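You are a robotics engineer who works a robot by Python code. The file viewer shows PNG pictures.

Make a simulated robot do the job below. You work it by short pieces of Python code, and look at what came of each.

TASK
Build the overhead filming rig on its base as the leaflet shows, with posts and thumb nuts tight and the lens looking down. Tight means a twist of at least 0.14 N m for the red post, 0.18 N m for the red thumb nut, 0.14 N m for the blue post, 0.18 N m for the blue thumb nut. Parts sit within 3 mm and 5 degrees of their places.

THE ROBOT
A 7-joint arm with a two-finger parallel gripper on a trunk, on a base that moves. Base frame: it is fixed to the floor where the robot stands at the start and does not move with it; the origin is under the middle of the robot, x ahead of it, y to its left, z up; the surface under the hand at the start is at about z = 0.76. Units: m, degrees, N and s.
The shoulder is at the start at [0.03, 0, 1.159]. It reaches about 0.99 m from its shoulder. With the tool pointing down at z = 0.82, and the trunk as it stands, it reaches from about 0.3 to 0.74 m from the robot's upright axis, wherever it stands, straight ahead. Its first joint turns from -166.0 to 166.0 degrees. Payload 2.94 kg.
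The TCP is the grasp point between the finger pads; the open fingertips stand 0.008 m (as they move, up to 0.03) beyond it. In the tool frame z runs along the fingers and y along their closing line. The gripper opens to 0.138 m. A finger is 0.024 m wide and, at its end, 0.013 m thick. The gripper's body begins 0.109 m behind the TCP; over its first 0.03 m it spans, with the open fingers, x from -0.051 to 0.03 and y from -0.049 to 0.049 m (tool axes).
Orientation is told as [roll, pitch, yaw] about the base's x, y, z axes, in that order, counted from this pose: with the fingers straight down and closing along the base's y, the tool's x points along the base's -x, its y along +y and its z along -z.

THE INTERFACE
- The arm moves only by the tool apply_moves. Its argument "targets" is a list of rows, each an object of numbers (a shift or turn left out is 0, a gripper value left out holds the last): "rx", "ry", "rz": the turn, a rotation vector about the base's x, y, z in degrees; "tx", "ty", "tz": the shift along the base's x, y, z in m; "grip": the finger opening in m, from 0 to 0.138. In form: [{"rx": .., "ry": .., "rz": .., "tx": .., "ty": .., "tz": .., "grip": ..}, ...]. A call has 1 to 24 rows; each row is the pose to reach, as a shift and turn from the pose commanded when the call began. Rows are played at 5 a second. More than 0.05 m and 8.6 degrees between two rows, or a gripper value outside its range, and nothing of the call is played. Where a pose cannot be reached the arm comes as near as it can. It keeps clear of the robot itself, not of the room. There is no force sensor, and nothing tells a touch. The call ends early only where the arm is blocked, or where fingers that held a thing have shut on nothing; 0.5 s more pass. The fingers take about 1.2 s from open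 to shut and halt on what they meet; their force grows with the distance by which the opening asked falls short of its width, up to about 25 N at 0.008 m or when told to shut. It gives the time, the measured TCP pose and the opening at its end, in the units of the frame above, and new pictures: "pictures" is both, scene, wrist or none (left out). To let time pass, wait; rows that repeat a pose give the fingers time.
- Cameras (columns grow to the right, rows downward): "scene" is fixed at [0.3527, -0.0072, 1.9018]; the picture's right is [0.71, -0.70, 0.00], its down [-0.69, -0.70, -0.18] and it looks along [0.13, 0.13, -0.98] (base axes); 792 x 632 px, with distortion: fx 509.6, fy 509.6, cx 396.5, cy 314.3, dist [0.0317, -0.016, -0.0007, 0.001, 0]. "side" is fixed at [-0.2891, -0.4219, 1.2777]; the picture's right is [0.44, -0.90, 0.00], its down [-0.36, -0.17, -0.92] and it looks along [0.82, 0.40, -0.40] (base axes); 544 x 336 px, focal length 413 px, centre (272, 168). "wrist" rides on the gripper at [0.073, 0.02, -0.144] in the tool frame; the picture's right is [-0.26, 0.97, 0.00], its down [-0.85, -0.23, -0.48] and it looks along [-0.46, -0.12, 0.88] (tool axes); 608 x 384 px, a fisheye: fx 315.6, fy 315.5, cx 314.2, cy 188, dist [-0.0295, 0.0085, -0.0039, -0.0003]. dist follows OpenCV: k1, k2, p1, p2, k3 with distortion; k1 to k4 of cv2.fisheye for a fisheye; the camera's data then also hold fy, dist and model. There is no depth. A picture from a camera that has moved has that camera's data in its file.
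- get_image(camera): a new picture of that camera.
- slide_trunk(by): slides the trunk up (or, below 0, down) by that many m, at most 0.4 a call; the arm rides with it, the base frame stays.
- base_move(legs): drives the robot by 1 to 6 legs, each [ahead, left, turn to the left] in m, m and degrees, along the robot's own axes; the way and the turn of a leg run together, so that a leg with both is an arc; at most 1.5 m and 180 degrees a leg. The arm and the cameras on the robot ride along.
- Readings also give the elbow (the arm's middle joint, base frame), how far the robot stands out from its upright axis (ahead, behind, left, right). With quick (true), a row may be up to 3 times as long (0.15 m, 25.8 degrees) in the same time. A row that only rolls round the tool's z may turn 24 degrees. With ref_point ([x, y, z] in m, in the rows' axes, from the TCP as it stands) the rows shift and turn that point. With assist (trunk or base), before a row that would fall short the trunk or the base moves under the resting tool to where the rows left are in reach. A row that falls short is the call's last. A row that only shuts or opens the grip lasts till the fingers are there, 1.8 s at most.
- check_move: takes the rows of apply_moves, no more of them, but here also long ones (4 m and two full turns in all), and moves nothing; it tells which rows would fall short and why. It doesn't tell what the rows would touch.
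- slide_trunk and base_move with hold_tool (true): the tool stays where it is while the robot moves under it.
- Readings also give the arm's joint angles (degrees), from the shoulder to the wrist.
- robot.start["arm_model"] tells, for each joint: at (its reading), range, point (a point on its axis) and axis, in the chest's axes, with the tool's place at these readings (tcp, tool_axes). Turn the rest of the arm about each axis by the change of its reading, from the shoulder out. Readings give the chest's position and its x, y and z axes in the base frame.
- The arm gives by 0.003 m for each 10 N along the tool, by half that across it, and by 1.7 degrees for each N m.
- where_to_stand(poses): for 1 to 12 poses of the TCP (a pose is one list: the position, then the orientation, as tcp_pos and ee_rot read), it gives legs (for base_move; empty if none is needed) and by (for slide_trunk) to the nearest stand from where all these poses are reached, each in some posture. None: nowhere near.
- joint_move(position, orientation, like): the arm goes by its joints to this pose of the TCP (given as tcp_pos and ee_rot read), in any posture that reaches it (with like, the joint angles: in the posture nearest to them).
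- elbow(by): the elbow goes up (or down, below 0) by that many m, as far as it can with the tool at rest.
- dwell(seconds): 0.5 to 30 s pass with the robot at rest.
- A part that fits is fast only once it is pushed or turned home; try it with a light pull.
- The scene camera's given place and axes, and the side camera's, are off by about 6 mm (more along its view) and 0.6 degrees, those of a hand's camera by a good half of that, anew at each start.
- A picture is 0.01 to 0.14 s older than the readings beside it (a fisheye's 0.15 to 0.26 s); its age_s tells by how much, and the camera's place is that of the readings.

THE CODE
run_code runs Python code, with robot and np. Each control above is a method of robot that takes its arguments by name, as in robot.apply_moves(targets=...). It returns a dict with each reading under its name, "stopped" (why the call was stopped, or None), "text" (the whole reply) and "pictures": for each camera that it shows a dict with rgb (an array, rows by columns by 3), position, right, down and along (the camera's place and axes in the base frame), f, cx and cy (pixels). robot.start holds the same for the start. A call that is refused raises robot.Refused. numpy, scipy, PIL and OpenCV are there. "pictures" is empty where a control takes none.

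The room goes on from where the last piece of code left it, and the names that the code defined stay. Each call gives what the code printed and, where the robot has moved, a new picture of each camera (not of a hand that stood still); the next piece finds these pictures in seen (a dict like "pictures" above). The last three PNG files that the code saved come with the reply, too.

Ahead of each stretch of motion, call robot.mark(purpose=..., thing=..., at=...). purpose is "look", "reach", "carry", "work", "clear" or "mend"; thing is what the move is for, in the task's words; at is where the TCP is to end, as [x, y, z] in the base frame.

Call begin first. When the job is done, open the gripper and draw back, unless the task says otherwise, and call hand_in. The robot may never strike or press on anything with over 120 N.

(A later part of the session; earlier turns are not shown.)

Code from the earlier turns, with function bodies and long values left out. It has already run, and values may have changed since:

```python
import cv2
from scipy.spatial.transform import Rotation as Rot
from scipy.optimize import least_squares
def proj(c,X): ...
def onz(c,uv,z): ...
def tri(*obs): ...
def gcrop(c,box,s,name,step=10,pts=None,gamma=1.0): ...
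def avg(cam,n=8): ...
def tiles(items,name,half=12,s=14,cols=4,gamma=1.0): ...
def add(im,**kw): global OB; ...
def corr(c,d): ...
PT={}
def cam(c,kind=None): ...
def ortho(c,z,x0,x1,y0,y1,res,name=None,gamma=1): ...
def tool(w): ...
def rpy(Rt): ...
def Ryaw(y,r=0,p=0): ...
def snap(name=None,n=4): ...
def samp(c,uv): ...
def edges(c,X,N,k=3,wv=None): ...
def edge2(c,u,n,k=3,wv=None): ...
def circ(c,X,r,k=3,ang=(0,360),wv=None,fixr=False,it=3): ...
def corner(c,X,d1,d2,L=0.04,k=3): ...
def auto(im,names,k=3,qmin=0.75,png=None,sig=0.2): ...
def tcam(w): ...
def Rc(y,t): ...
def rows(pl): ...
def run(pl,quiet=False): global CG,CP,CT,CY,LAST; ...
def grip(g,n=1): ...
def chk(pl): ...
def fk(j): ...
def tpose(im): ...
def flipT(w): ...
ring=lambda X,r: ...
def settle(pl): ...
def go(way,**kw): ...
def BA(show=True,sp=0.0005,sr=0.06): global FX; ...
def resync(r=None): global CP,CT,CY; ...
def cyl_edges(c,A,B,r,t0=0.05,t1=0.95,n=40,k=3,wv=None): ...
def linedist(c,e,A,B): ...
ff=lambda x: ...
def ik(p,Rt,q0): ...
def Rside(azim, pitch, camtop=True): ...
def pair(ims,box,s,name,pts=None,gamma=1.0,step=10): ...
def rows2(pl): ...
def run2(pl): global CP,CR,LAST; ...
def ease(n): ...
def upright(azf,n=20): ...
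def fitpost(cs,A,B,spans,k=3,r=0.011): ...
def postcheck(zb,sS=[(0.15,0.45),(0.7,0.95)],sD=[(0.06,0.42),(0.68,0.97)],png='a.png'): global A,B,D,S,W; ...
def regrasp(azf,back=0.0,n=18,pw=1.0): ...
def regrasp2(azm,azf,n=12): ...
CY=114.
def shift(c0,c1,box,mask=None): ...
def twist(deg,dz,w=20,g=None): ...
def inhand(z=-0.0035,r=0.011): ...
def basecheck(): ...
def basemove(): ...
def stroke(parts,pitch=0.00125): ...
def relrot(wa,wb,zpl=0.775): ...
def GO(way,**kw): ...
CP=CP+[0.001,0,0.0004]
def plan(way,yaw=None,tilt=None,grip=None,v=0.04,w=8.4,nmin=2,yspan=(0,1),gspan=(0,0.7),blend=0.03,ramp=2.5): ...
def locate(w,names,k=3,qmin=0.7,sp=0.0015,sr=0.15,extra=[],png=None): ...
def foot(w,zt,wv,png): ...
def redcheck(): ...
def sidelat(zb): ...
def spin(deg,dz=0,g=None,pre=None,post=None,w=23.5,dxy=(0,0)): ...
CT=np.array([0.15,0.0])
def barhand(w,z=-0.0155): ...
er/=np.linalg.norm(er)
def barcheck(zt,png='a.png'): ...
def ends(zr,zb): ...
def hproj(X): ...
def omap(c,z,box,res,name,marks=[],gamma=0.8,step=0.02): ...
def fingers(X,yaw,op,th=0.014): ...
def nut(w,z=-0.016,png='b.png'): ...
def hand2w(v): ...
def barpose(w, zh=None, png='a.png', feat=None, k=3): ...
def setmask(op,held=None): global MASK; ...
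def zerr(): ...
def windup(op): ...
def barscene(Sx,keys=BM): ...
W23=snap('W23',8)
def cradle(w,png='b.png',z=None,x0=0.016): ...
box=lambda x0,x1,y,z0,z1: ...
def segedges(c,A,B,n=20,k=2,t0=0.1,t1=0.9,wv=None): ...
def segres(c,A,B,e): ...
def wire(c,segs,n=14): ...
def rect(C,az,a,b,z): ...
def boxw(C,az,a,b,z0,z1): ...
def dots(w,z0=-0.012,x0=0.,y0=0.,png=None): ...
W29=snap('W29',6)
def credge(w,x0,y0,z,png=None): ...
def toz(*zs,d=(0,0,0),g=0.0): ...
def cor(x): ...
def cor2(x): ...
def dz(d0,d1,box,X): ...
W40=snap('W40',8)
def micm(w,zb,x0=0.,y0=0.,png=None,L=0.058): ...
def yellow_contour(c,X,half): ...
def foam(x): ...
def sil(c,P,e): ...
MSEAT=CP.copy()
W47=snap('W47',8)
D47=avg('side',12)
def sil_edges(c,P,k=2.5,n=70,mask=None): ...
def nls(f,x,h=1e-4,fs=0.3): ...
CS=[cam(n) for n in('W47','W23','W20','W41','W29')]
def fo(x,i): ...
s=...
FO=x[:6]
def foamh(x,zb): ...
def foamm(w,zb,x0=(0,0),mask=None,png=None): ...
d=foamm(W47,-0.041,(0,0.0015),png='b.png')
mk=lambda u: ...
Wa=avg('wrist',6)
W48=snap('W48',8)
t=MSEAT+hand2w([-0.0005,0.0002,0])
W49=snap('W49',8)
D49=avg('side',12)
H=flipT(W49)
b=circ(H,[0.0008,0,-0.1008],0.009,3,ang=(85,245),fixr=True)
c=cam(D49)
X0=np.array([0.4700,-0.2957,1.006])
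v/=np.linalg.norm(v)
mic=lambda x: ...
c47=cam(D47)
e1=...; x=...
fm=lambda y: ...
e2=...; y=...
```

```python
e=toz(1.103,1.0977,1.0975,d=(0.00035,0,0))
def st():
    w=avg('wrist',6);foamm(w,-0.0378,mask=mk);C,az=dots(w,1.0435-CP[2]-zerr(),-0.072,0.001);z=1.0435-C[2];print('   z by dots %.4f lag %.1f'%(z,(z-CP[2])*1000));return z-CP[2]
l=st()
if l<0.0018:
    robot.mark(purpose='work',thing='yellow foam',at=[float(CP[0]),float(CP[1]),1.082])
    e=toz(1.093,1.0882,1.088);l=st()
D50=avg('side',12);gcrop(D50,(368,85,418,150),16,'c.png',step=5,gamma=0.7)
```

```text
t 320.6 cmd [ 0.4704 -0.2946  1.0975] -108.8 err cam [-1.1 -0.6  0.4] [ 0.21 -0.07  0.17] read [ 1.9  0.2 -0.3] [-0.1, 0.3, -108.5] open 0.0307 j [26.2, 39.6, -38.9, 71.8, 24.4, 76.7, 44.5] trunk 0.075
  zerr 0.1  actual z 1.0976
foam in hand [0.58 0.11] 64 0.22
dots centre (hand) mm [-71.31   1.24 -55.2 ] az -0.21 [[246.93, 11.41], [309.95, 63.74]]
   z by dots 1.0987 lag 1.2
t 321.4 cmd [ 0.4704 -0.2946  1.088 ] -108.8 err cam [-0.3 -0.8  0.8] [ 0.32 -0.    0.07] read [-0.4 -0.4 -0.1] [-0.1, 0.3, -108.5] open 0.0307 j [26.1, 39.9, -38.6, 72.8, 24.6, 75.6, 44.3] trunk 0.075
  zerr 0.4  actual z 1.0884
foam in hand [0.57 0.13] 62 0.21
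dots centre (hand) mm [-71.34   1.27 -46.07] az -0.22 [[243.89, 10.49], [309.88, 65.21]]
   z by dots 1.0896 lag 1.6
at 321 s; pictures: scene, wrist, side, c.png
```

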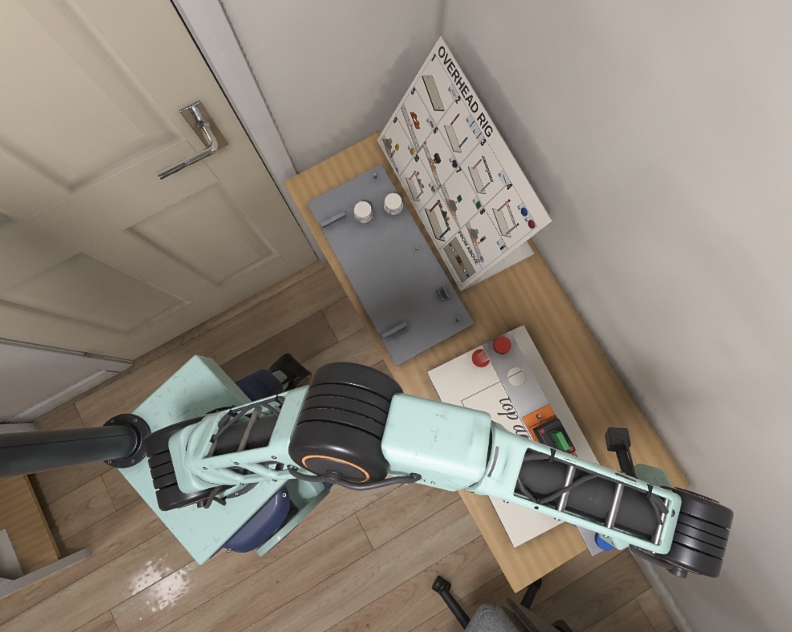

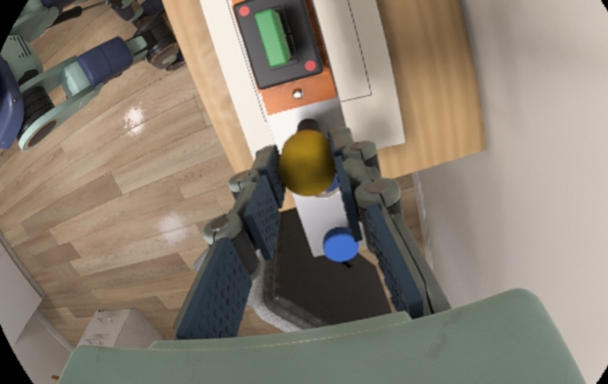

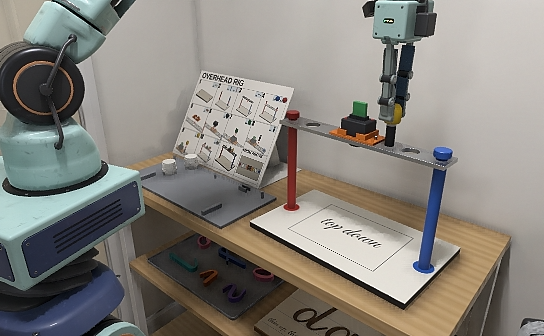

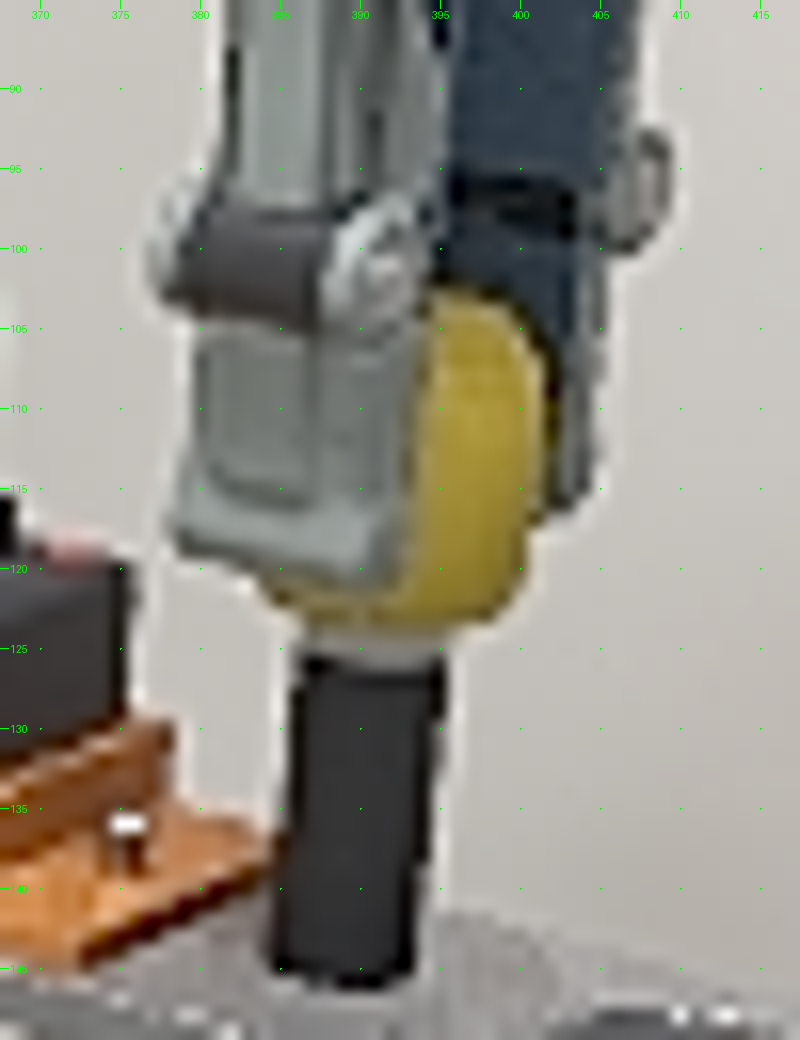

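```python
for i in range(5):
    z=CP[2]+l-0.001-0.0065
    z0=CP[2]+l
    e=toz(z+0.0002,z);l=st()
    if z0-(CP[2]+l)<0.0012 or l>0.006: break
D51=avg('side',12);gcrop(D51,(368,85,418,150),16,'c.png',step=5,gamma=0.7)
gcrop(W40,(425,60,485,145),12,'a.png',step=5,gamma=0.7)
```

```text
t 322.0 cmd [ 0.4704 -0.2946  1.0821] -108.8 err cam [-0.6  0.5  1.3] [ 0.22 -0.09  0.11] read [ 1.   0.4 -0.2] [-0.1, 0.3, -108.5] open 0.0307 j [26.1, 40.2, -38.5, 73.3, 24.7, 74.8, 44.2] trunk 0.075
  zerr 0.6  actual z 1.0826
foam in hand [0.58 0.17] 62 0.2
dots centre (hand) mm [-71.28   1.37 -41.33] az -0.27 [[242.4, 10.01], [309.98, 66.12]]
   z by dots 1.0848 lag 2.8
t 322.5 cmd [ 0.4704 -0.2946  1.0773] -108.8 err cam [-0.9 -0.1  3.9] [ 0.06 -0.3   0.11] read [-0.3  0.5  2.9] [0.2, 0.3, -108.6] open 0.0307 j [26.1, 40.2, -38.4, 73.7, 24.9, 74.2, 44.1] trunk 0.075
  zerr 3.4  actual z 1.0807
foam in hand [0.56 0.17] 62 0.19
dots centre (hand) mm [-71.03   1.02 -36.95] az -0.25 [[240.26, 10.17], [309.45, 67.51]]
   z by dots 1.0804 lag 3.1
t 323.0 cmd [ 0.4704 -0.2946  1.0729] -108.8 err cam [-1.  -0.2  8.2] [-0.07 -0.47 -0.03] read [-0.4  0.5  7.2] [0.4, 0.1, -108.7] open 0.0307 j [26.1, 40.2, -38.4, 73.8, 25.0, 74.0, 44.2] trunk 0.075
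  zerr 7.7  actual z 1.0806
foam in hand [0.51 0.16] 63 0.21
dots centre (hand) mm [-71.08   0.89 -36.77] az -0.08 [[239.85, 10.25], [309.29, 67.41]]
   z by dots 1.0803 lag 7.3
at 323 s; pictures: scene, wrist, side, c.png, a.png
```

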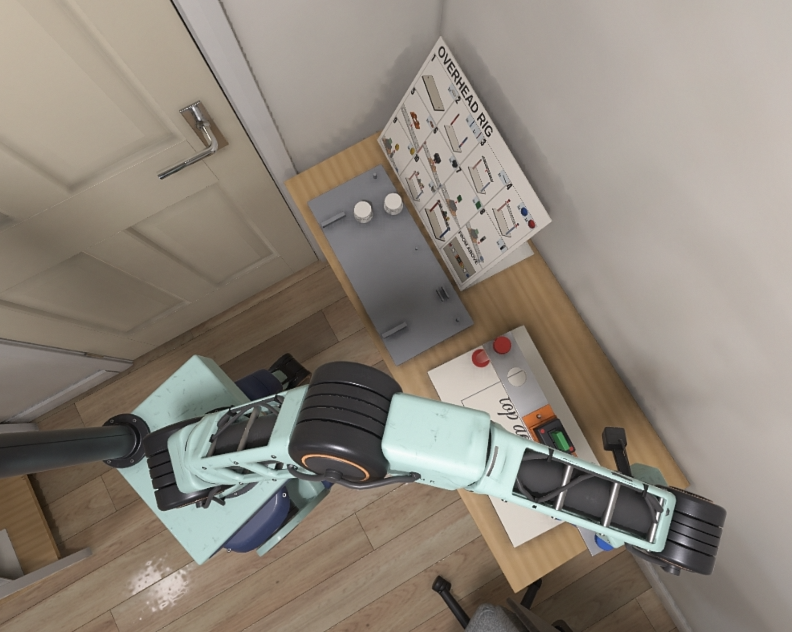

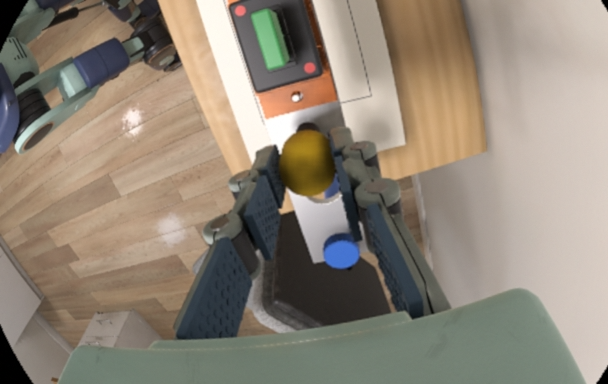

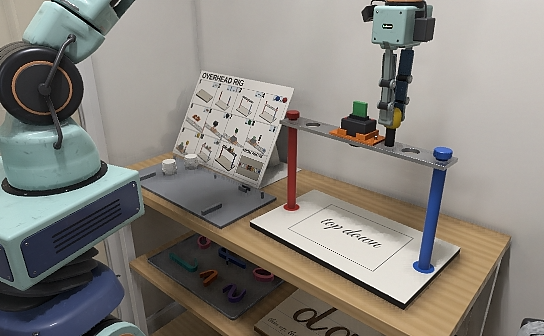

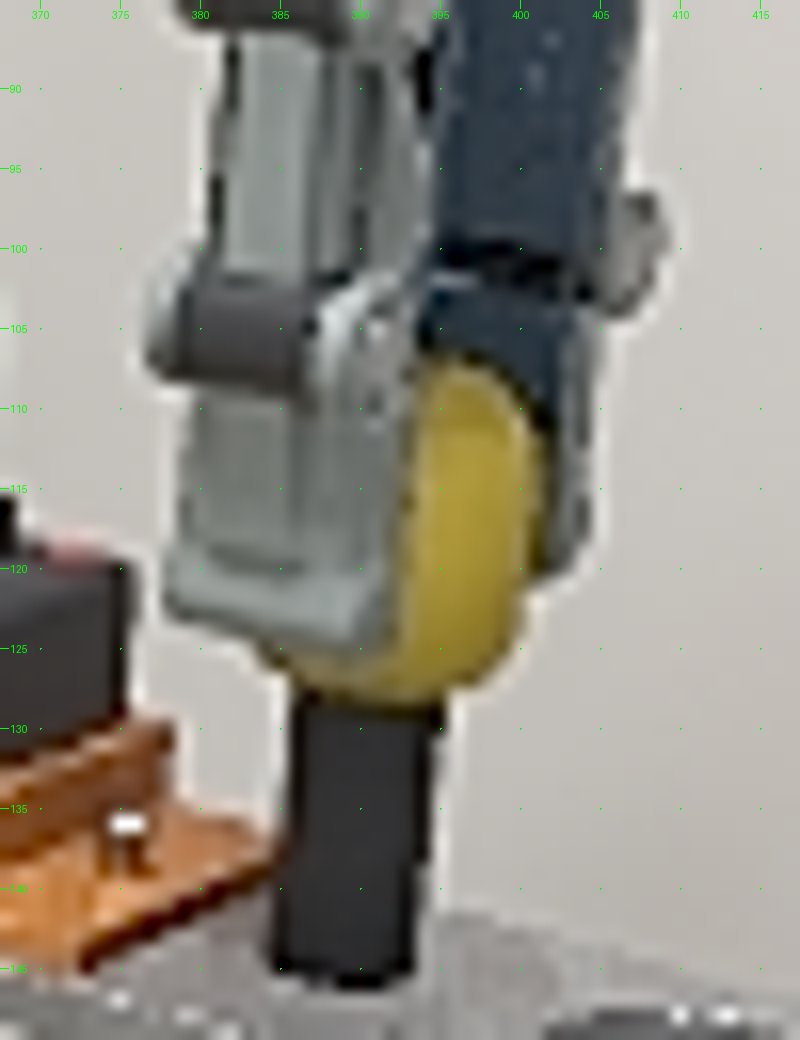

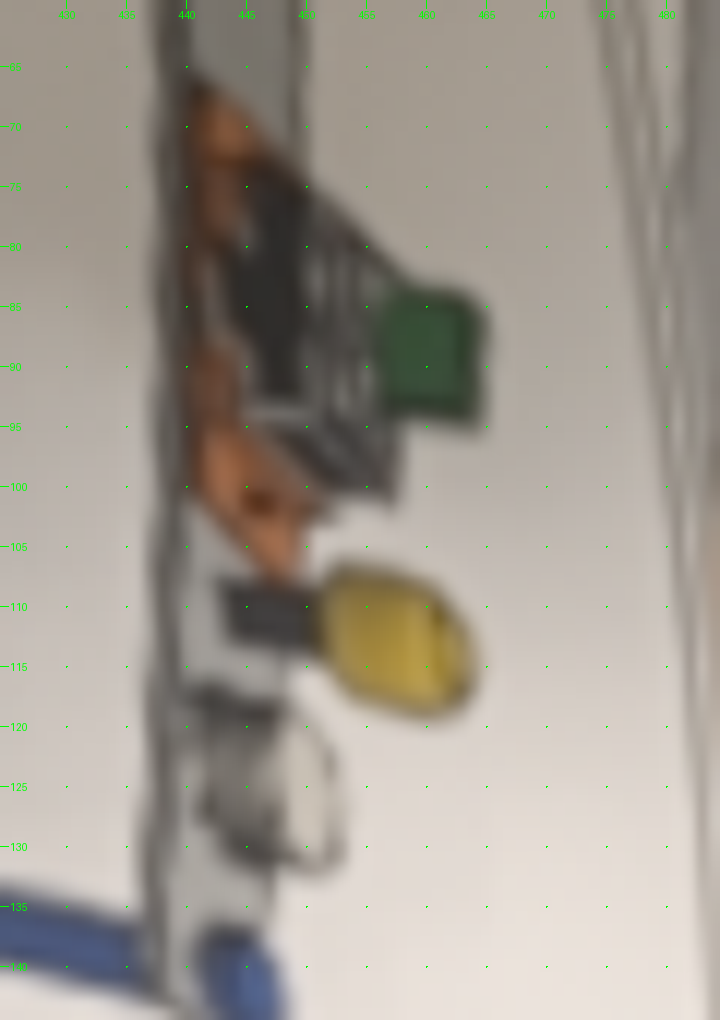

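```python
e=toz(1.0785,1.0809,1.081);l=st()
D52=avg('side',12);print('rise',dz(D51,D52,(376,75,410,126),CP))
L1,L2=PT['L1'],PT['L2']
def lampw(c,L): return np.vstack([proj(c,ring([L[0],L[1],z],r)) for z,r in((L[2],0.0193),(0.782,0.021),(0.7702,0.016))])
gcrop(W23,(392,48,502,158),9,'a.png',pts=lampw(cam('W23'),L1))
gcrop(D52,(155,148,205,180),20,'b.png',step=5,pts=lampw(cam(D52),L2))
gcrop(W29,(475,0,575,140),8,'c.png',step=0)
```

```text
t 323.7 cmd [ 0.4704 -0.2946  1.081 ] -108.8 err cam [-0.3 -1.  -1.3] [ 0.15 -0.16 -0.03] read [-0.2  0.4 -0.9] [0.3, 0.2, -108.8] open 0.0307 j [26.1, 40.1, -38.4, 73.8, 24.8, 74.3, 44.3] trunk 0.075
  zerr -1.1  actual z 1.0799
foam in hand [0.51 0.06] 64 0.2
dots centre (hand) mm [-71.17   0.8  -36.9 ] az 0.02 [[239.65, 10.23], [309.15, 67.22]]
   z by dots 1.0804 lag -0.6
rise 0.02
at 324 s; pictures: scene, wrist, side, a.png, b.png, c.png
```

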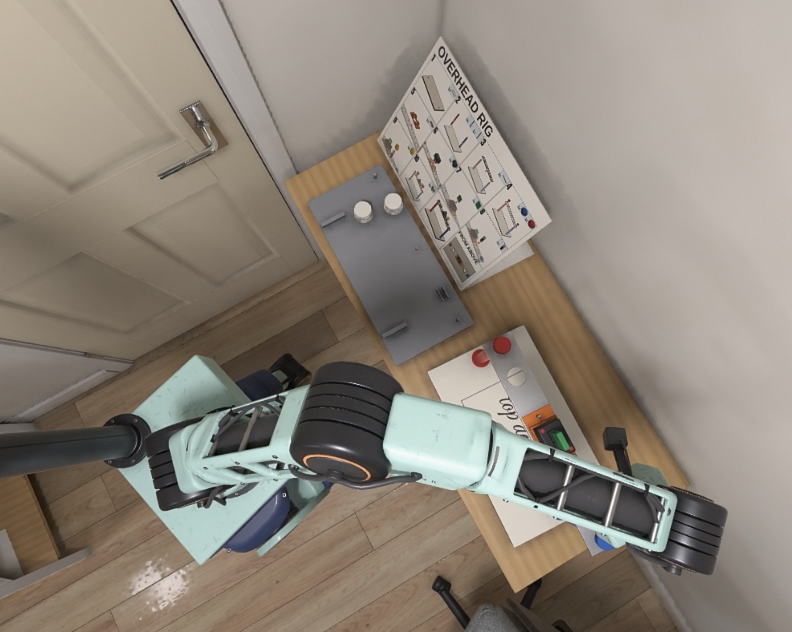

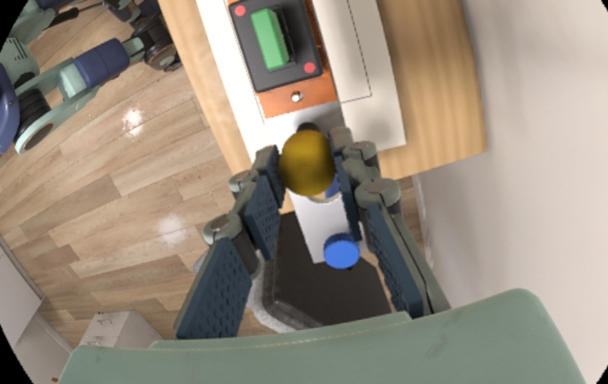

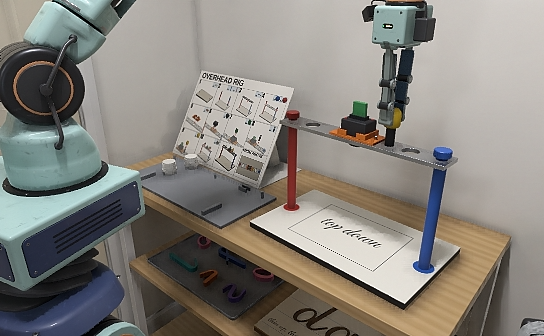

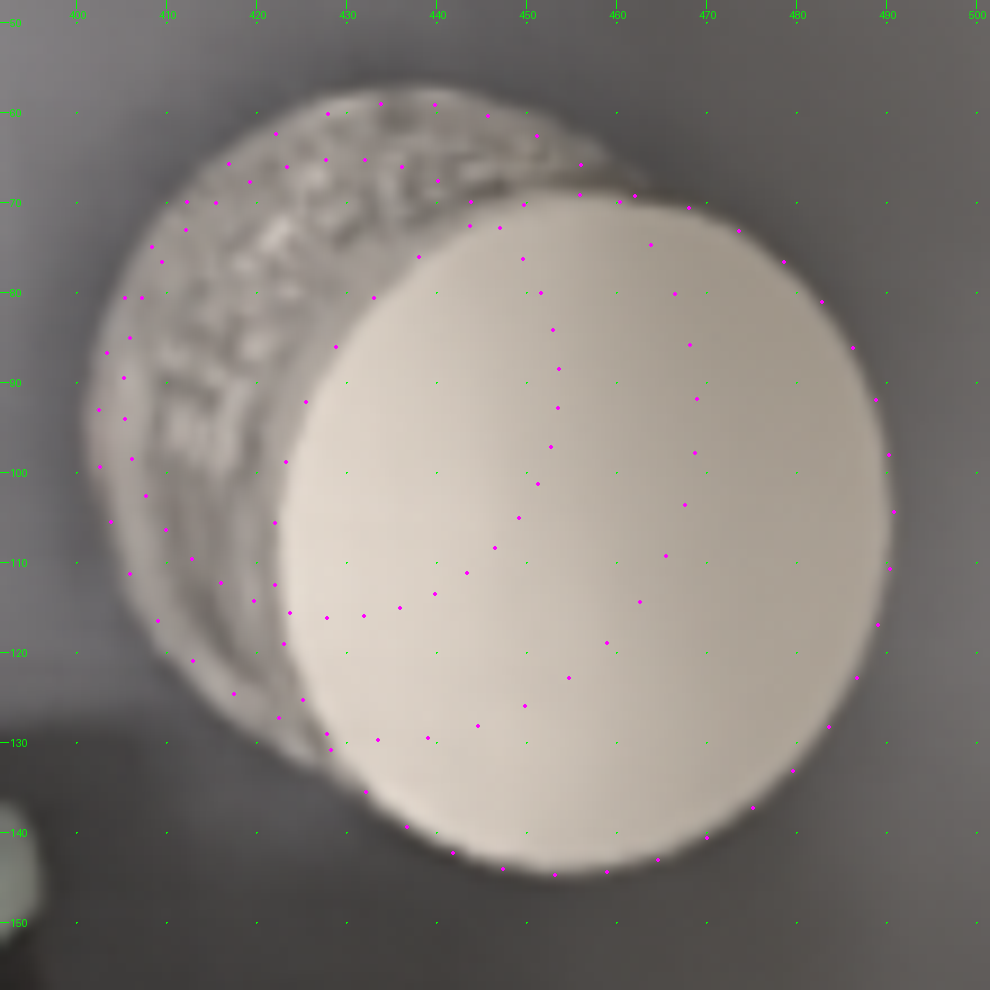

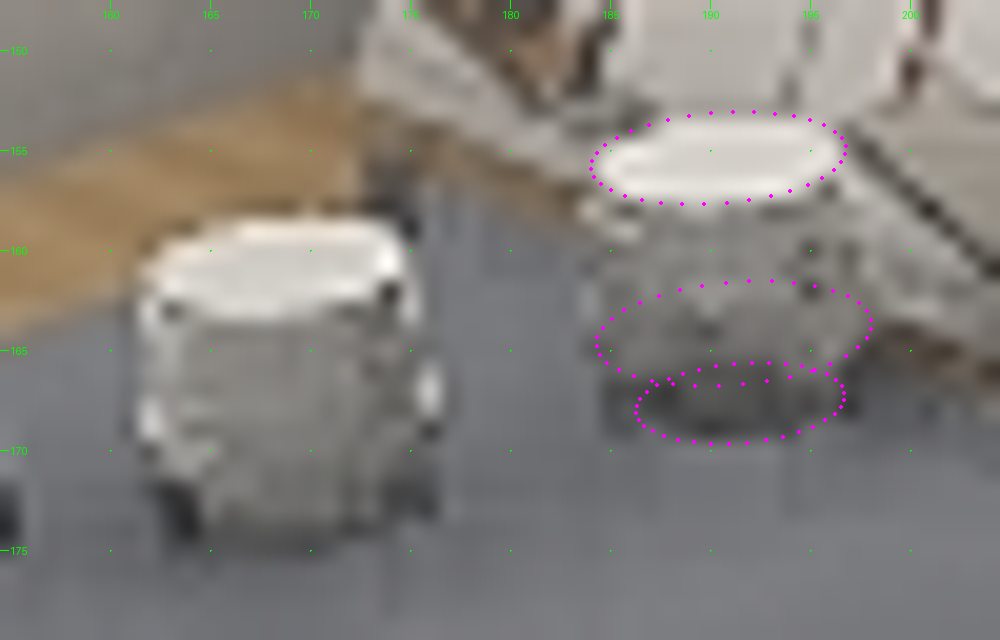

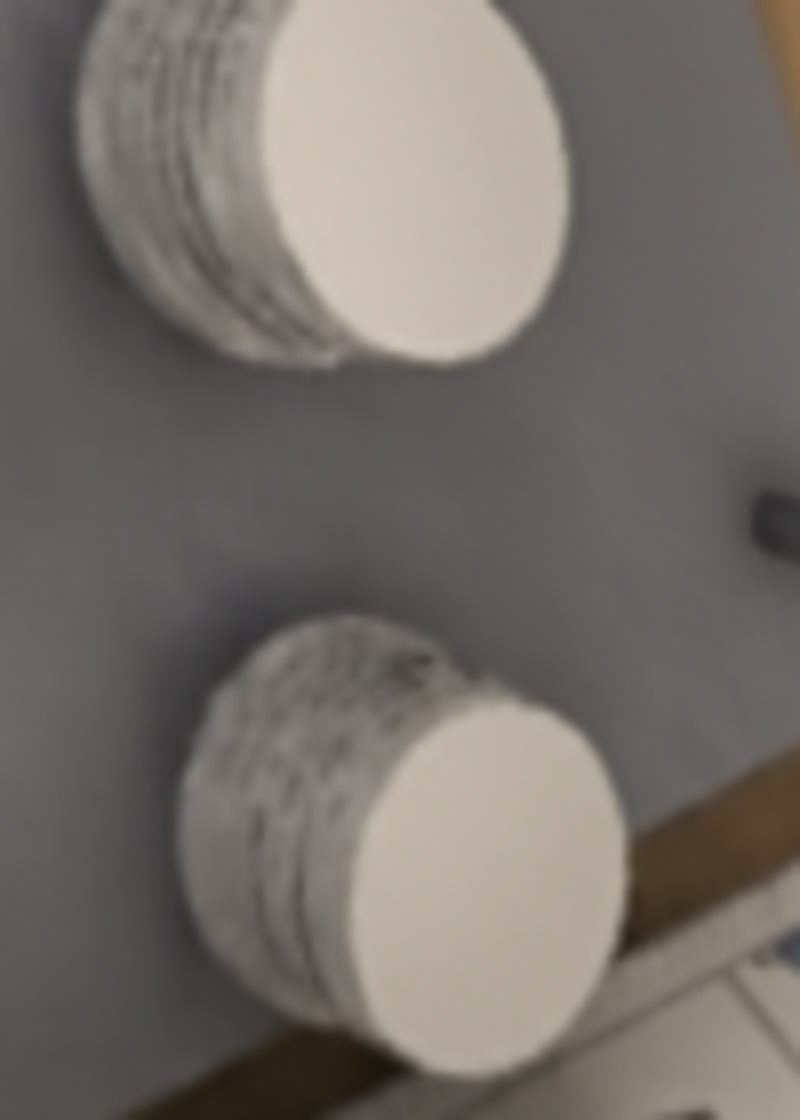

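```python
p0=CP.copy();p0[2]=1.080
robot.mark(purpose='clear',thing='yellow foam',at=[float(CP[0]),float(CP[1]),1.14])
run([(p0,CY,CT,0.060)])
tg=np.array([L1[0]+0.0004,L1[1]+0.0012,0.822])
robot.mark(purpose='reach',thing='lamp',at=[float(L1[0]),float(L1[1]),0.819])
GO([[CP[0],CP[1],1.145],[0.55,0.08,1.11],[tg[0],tg[1],0.93],tg],yaw=-70,yspan=(0.3,0.85),v=0.048,blend=0.04,ramp=3.5)
W53=snap('W53',8);H=flipT(W53)
S53=avg('scene',12);D53=avg('side',12)
def lampm(w,zt,x0=0.,y0=0.,png=None):
    H=flipT(w)
    tp=circ(H,[x0,y0,zt],0.0192,4,ang=(-75,50));t2=circ(H,tp['X'],0.0192,2)
    b=circ(H,[t2['X'][0],t2['X'][1],zt-0.029],0.022,3,ang=(115,235),fixr=True)
    print('lamp top',(t2['X']*1000).round(2),round(t2['r']*1000,2),round(t2['q'],2),'flange',(b['X']*1000).round(2),round(b['q'],2))
    if png: gcrop(w,(245,95,375,215),8,png,pts=np.vstack([b['e'],t2['e']]),gamma=0.8)
    return t2['X'],b['X']
lt,lb=lampm(W53,-0.0112,png='a.png')
gcrop(D53,(325,90,425,155),11,'c.png',step=5,gamma=0.7)
```

```text
t 324.5 cmd [ 0.4704 -0.2946  1.08  ] -108.8 err cam [-0.4 -0.9 -0.1] [ 0.14 -0.18 -0.03] read [-0.2  0.5  0.3] [0.3, 0.1, -108.8] open 0.0597 j [26.1, 40.1, -38.4, 73.8, 24.8, 74.2, 44.3] trunk 0.075
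23 rows
t 329.5 cmd [0.5978 0.3606 0.822 ] -70.0 err cam [-0.3 -1.8  1.5] [ 0.12  0.04 -0.03] read [ 1.6 -0.3 -1.4] [0.1, 0.1, -70.0] open 0.0597 j [-33.3, 54.4, -14.5, 88.3, 18.7, 39.7, 80.1] trunk 0.075
tool [0.5974 0.3588 0.8235] [  0.01   0.12 -70.03]
lamp top [ -0.79  -0.58 -11.2 ] 19.07 0.67 flange [ -0.38  -1.   -40.2 ] 0.87
at 330 s; pictures: scene, wrist, side, a.png, c.png
```

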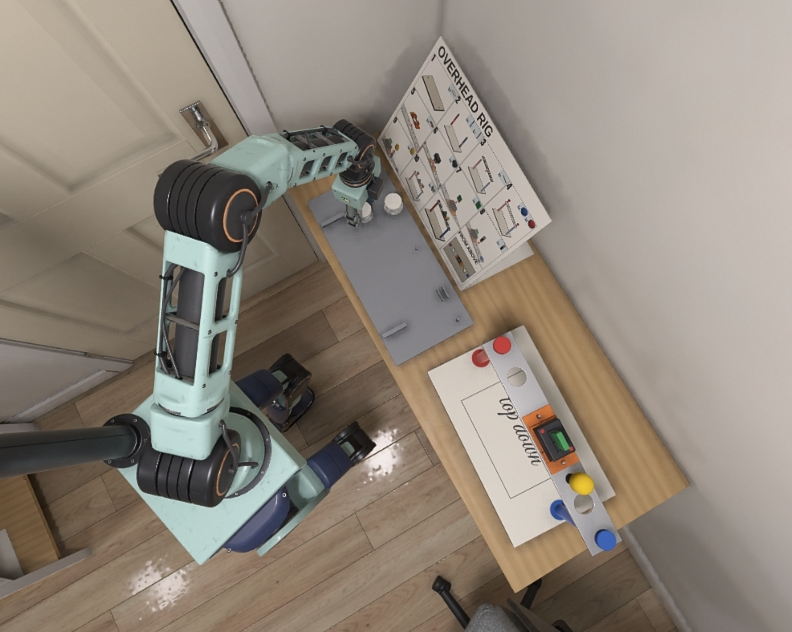

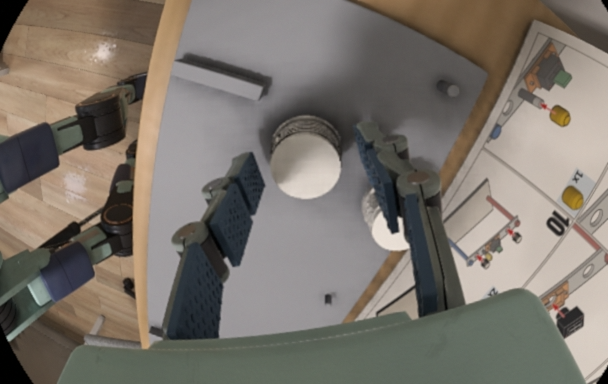

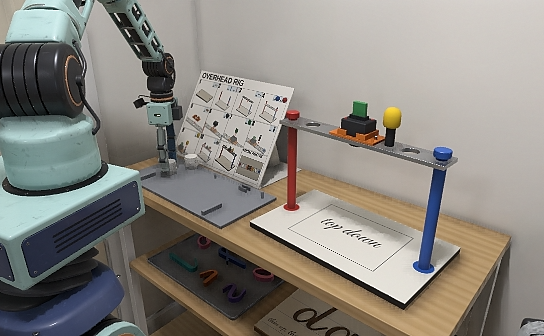

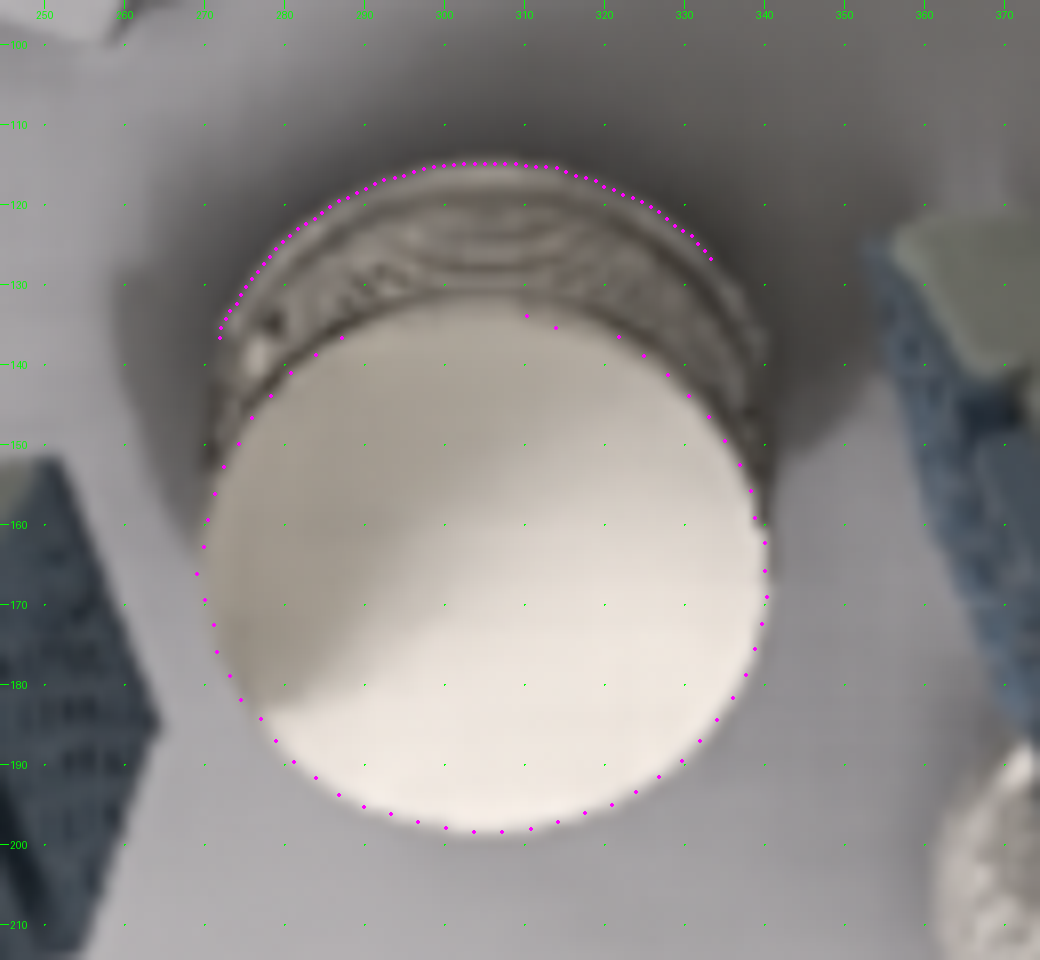

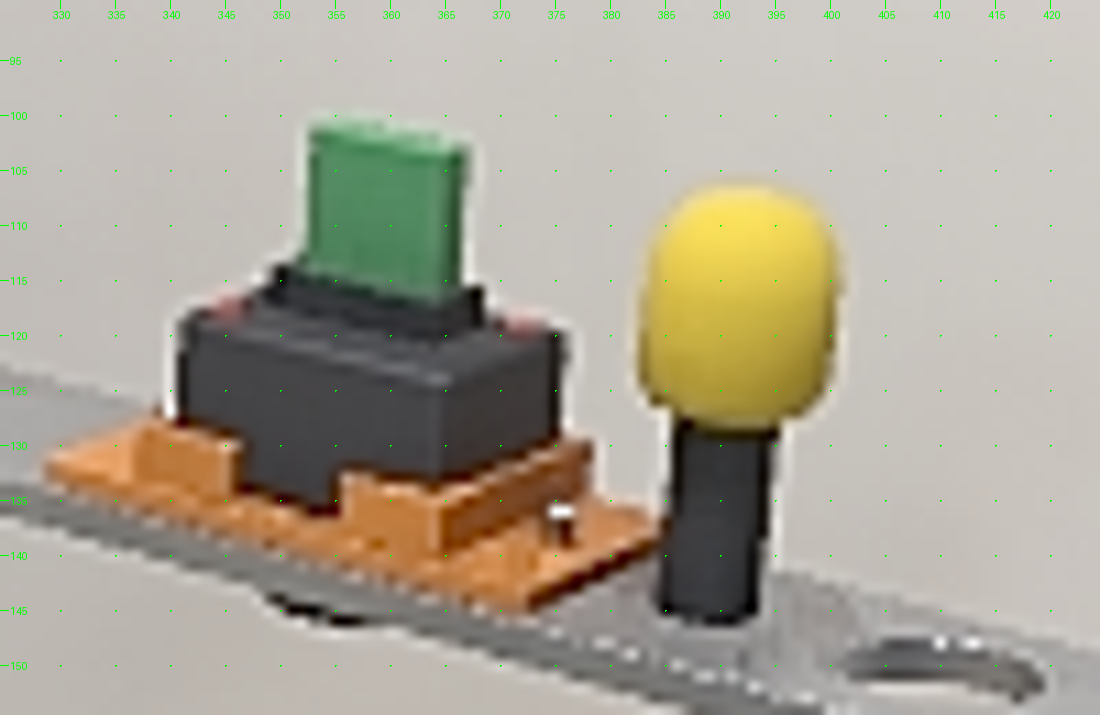

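```python
t=CP+hand2w([-0.0005,-0.0008,0]);t[2]=0.8195
run([(t,CY,CT,0.048),(t,CY,CT,0.0)])
Wa=avg('wrist',6);lampm(Wa,-0.0085)
robot.mark(purpose='carry',thing='lamp',at=[0.4562,-0.3365,1.043])
run([(t+[0,0,dz_],CY,CT,0.0) for dz_ in(0.004,0.014,0.026,0.030)])
W54=snap('W54',8);lt,lb=lampm(W54,-0.0085,png='a.png')
D=avg('side',12);gcrop(D,(150,135,205,180),18,'b.png',step=5)
gcrop(W53,(435,170,535,280),9,'c.png',step=0,gamma=0.8)
```

```text
t 330.6 cmd [0.5969 0.3608 0.8195] -70.0 err cam [-0.7 -0.7  0.8] [ 0.18 -0.12 -0.12] read [-0.5  0.3  0.2] [0.2, 0.1, -70.0] open 0.0397 j [-33.4, 54.4, -14.4, 88.5, 18.8, 39.3, 80.1] trunk 0.075
lamp top [-0.44  0.37 -8.5 ] 18.96 0.7 flange [  0.22   0.08 -37.5 ] 0.9
t 331.8 cmd [0.5969 0.3608 0.8495] -70.0 err cam [ 0.  -2.   1.1] [ 0.08 -0.09 -0.15] read [ 1.  -0.5 -0.3] [0.2, 0.1, -70.0] open 0.0397 j [-34.0, 51.1, -15.4, 89.2, 18.1, 41.9, 80.6] trunk 0.075
tool [0.5969 0.3588 0.8506] [  0.11   0.05 -70.15]
lamp top [-0.46  0.39 -8.5 ] 18.96 0.7 flange [  0.56   0.62 -37.5 ] 0.58
at 332 s; pictures: scene, wrist, side, a.png, b.png, c.png
```

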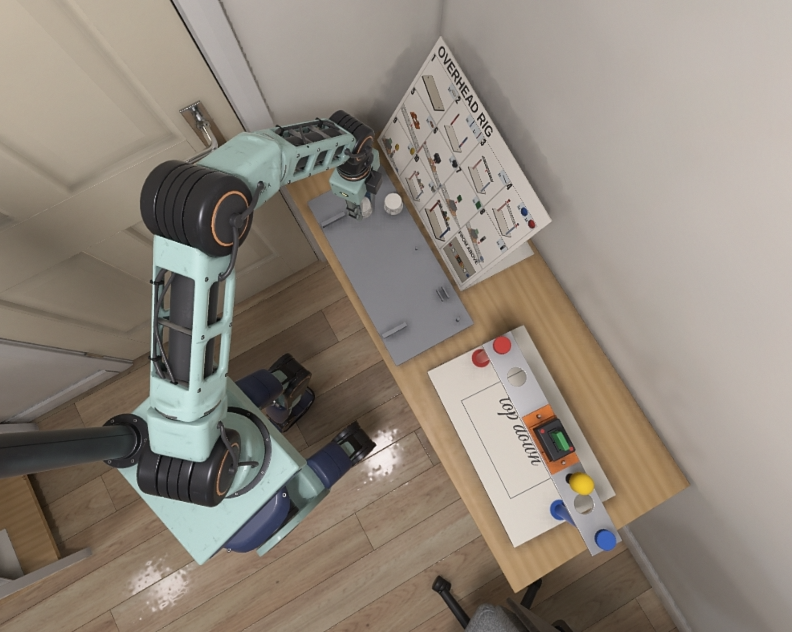

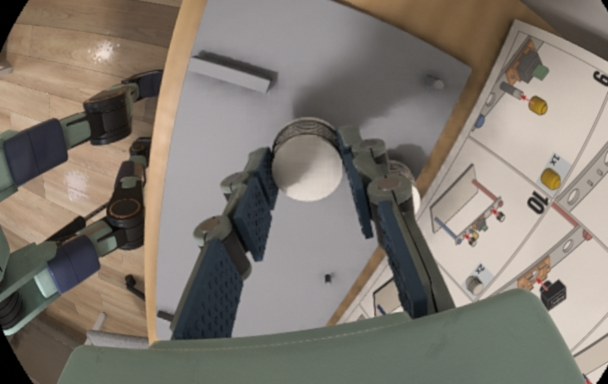

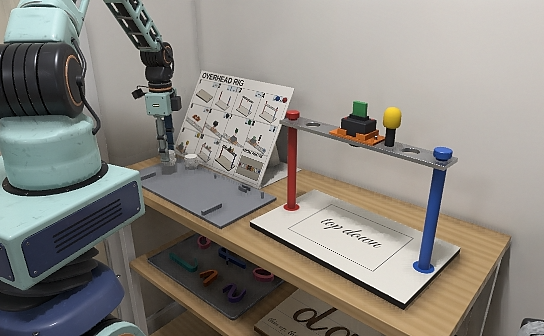

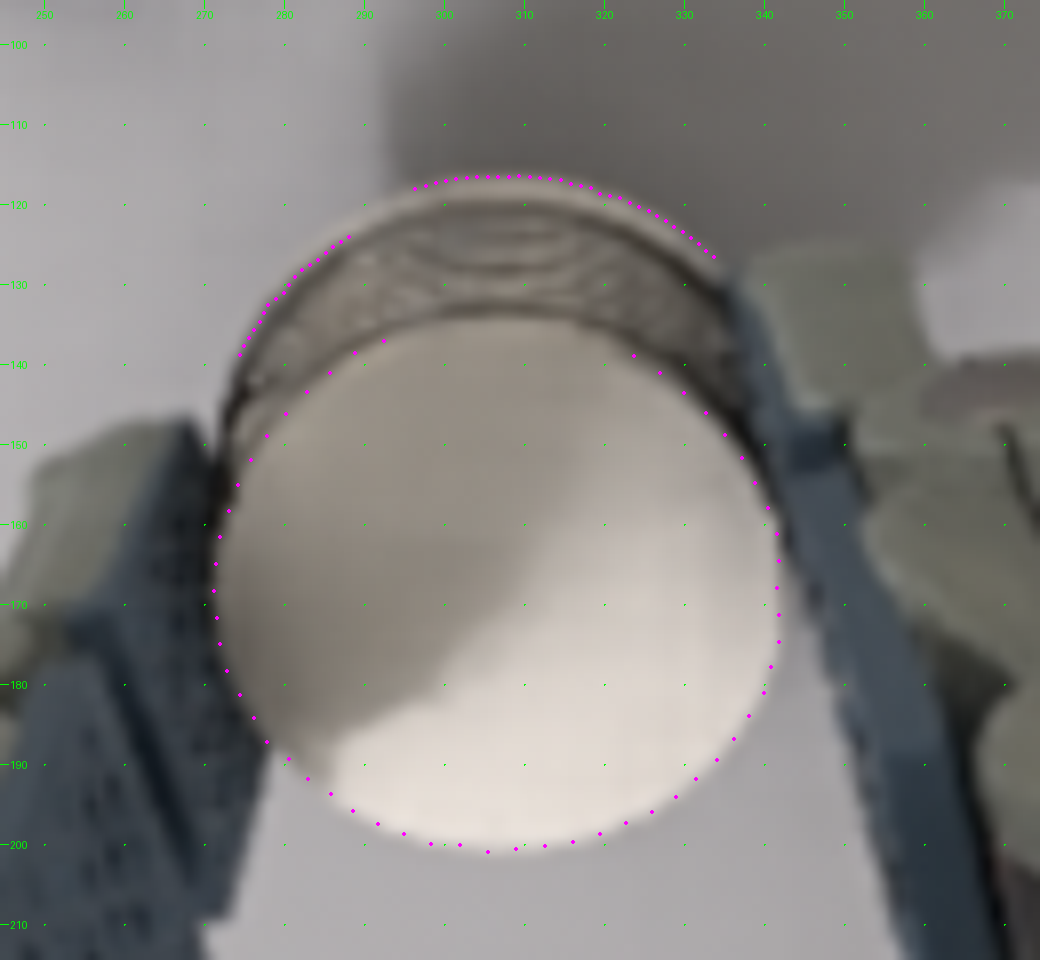

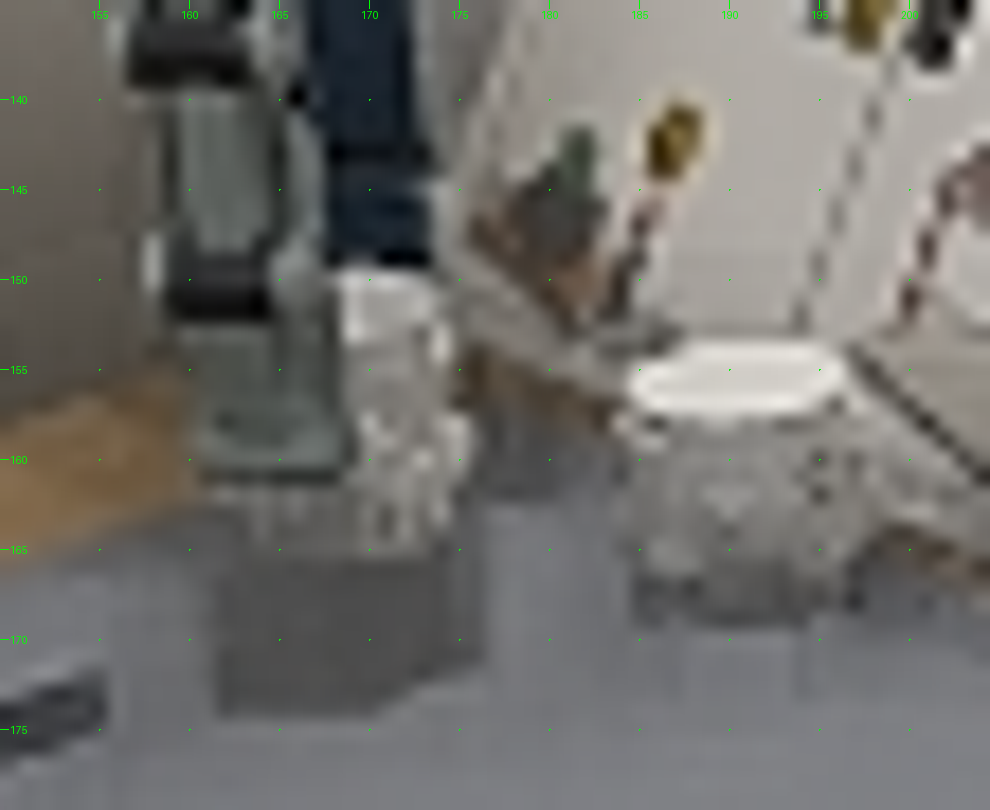

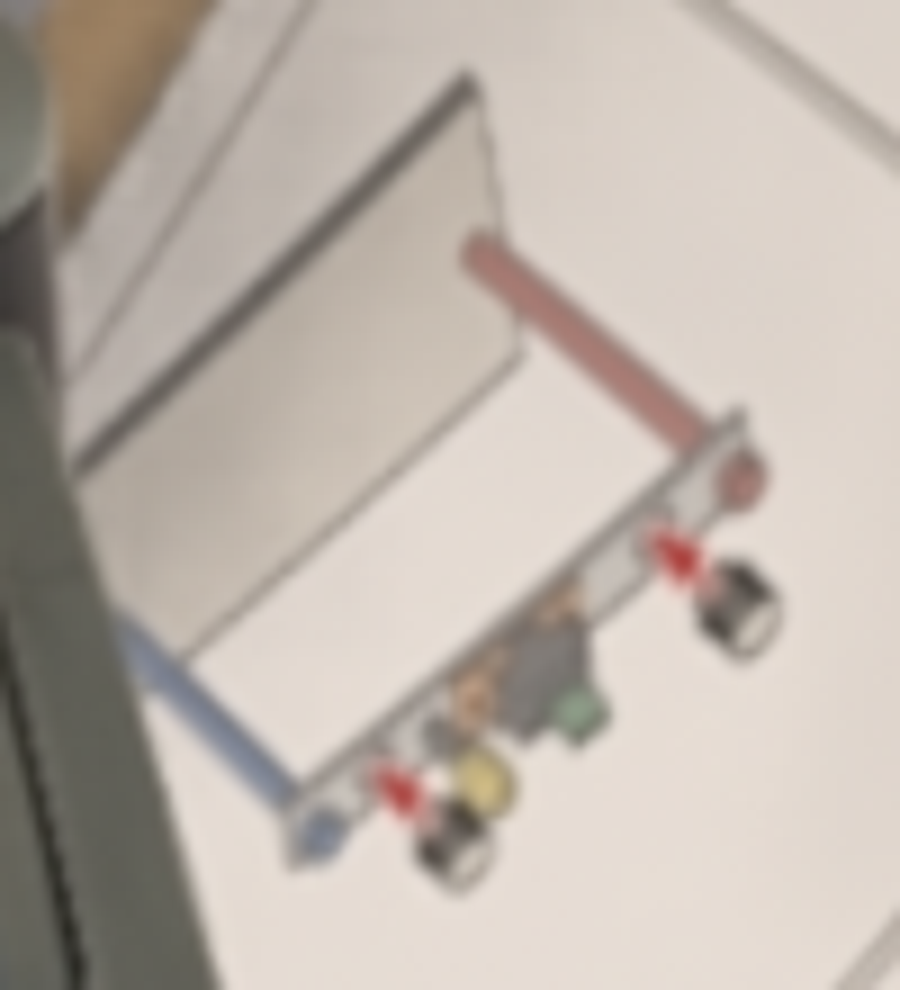

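```python
t=np.array([0.4561,-0.3366,1.0585]);o=t-er*0.005
way=[[CP[0],CP[1],0.89],[0.555,0.0,1.13],[0.512,-0.16,1.155],[o[0],o[1],1.155],t]
kw=dict(yaw=-108.75,grip=0.0,gspan=(0,1),yspan=(0.15,0.7),v=0.0485,ramp=4,blend=0.025)
n=len(settle(plan(way,**kw)));print(n);assert n<=24
GO(way,**kw)
W55=snap('W55',8);H=flipT(W55)
D55=avg('side',12);gcrop(D55,(380,105,450,170),15,'c.png',step=5,gamma=0.8)
z=-0.0535
sg=rect([-0.116,0],0,.1922,.028,z)+rect([-0.116,0],0,.052,.026,z+0.006)
gcrop(W55,(215,0,395,260),4.5,'a.png',pts=np.vstack([wire(H,sg,50),proj(H,ring([0.059,0,z+0.018],0.015))]),gamma=0.9)
```

```text
24
24 rows
t 337.0 cmd [ 0.4561 -0.3366  1.0585] -108.8 err cam [-0.2 -1.9  1.1] [-0.1   0.09  0.15] read [-0.4  0.6 -0.3] [0.0, -0.1, -108.6] open 0.0397 j [32.6, 44.8, -36.1, 68.5, 25.5, 74.3, 41.4] trunk 0.075
tool [ 0.4559 -0.3385  1.0596] [  -0.06   -0.12 -108.6 ]
at 337 s; pictures: scene, wrist, side, c.png, a.png
```

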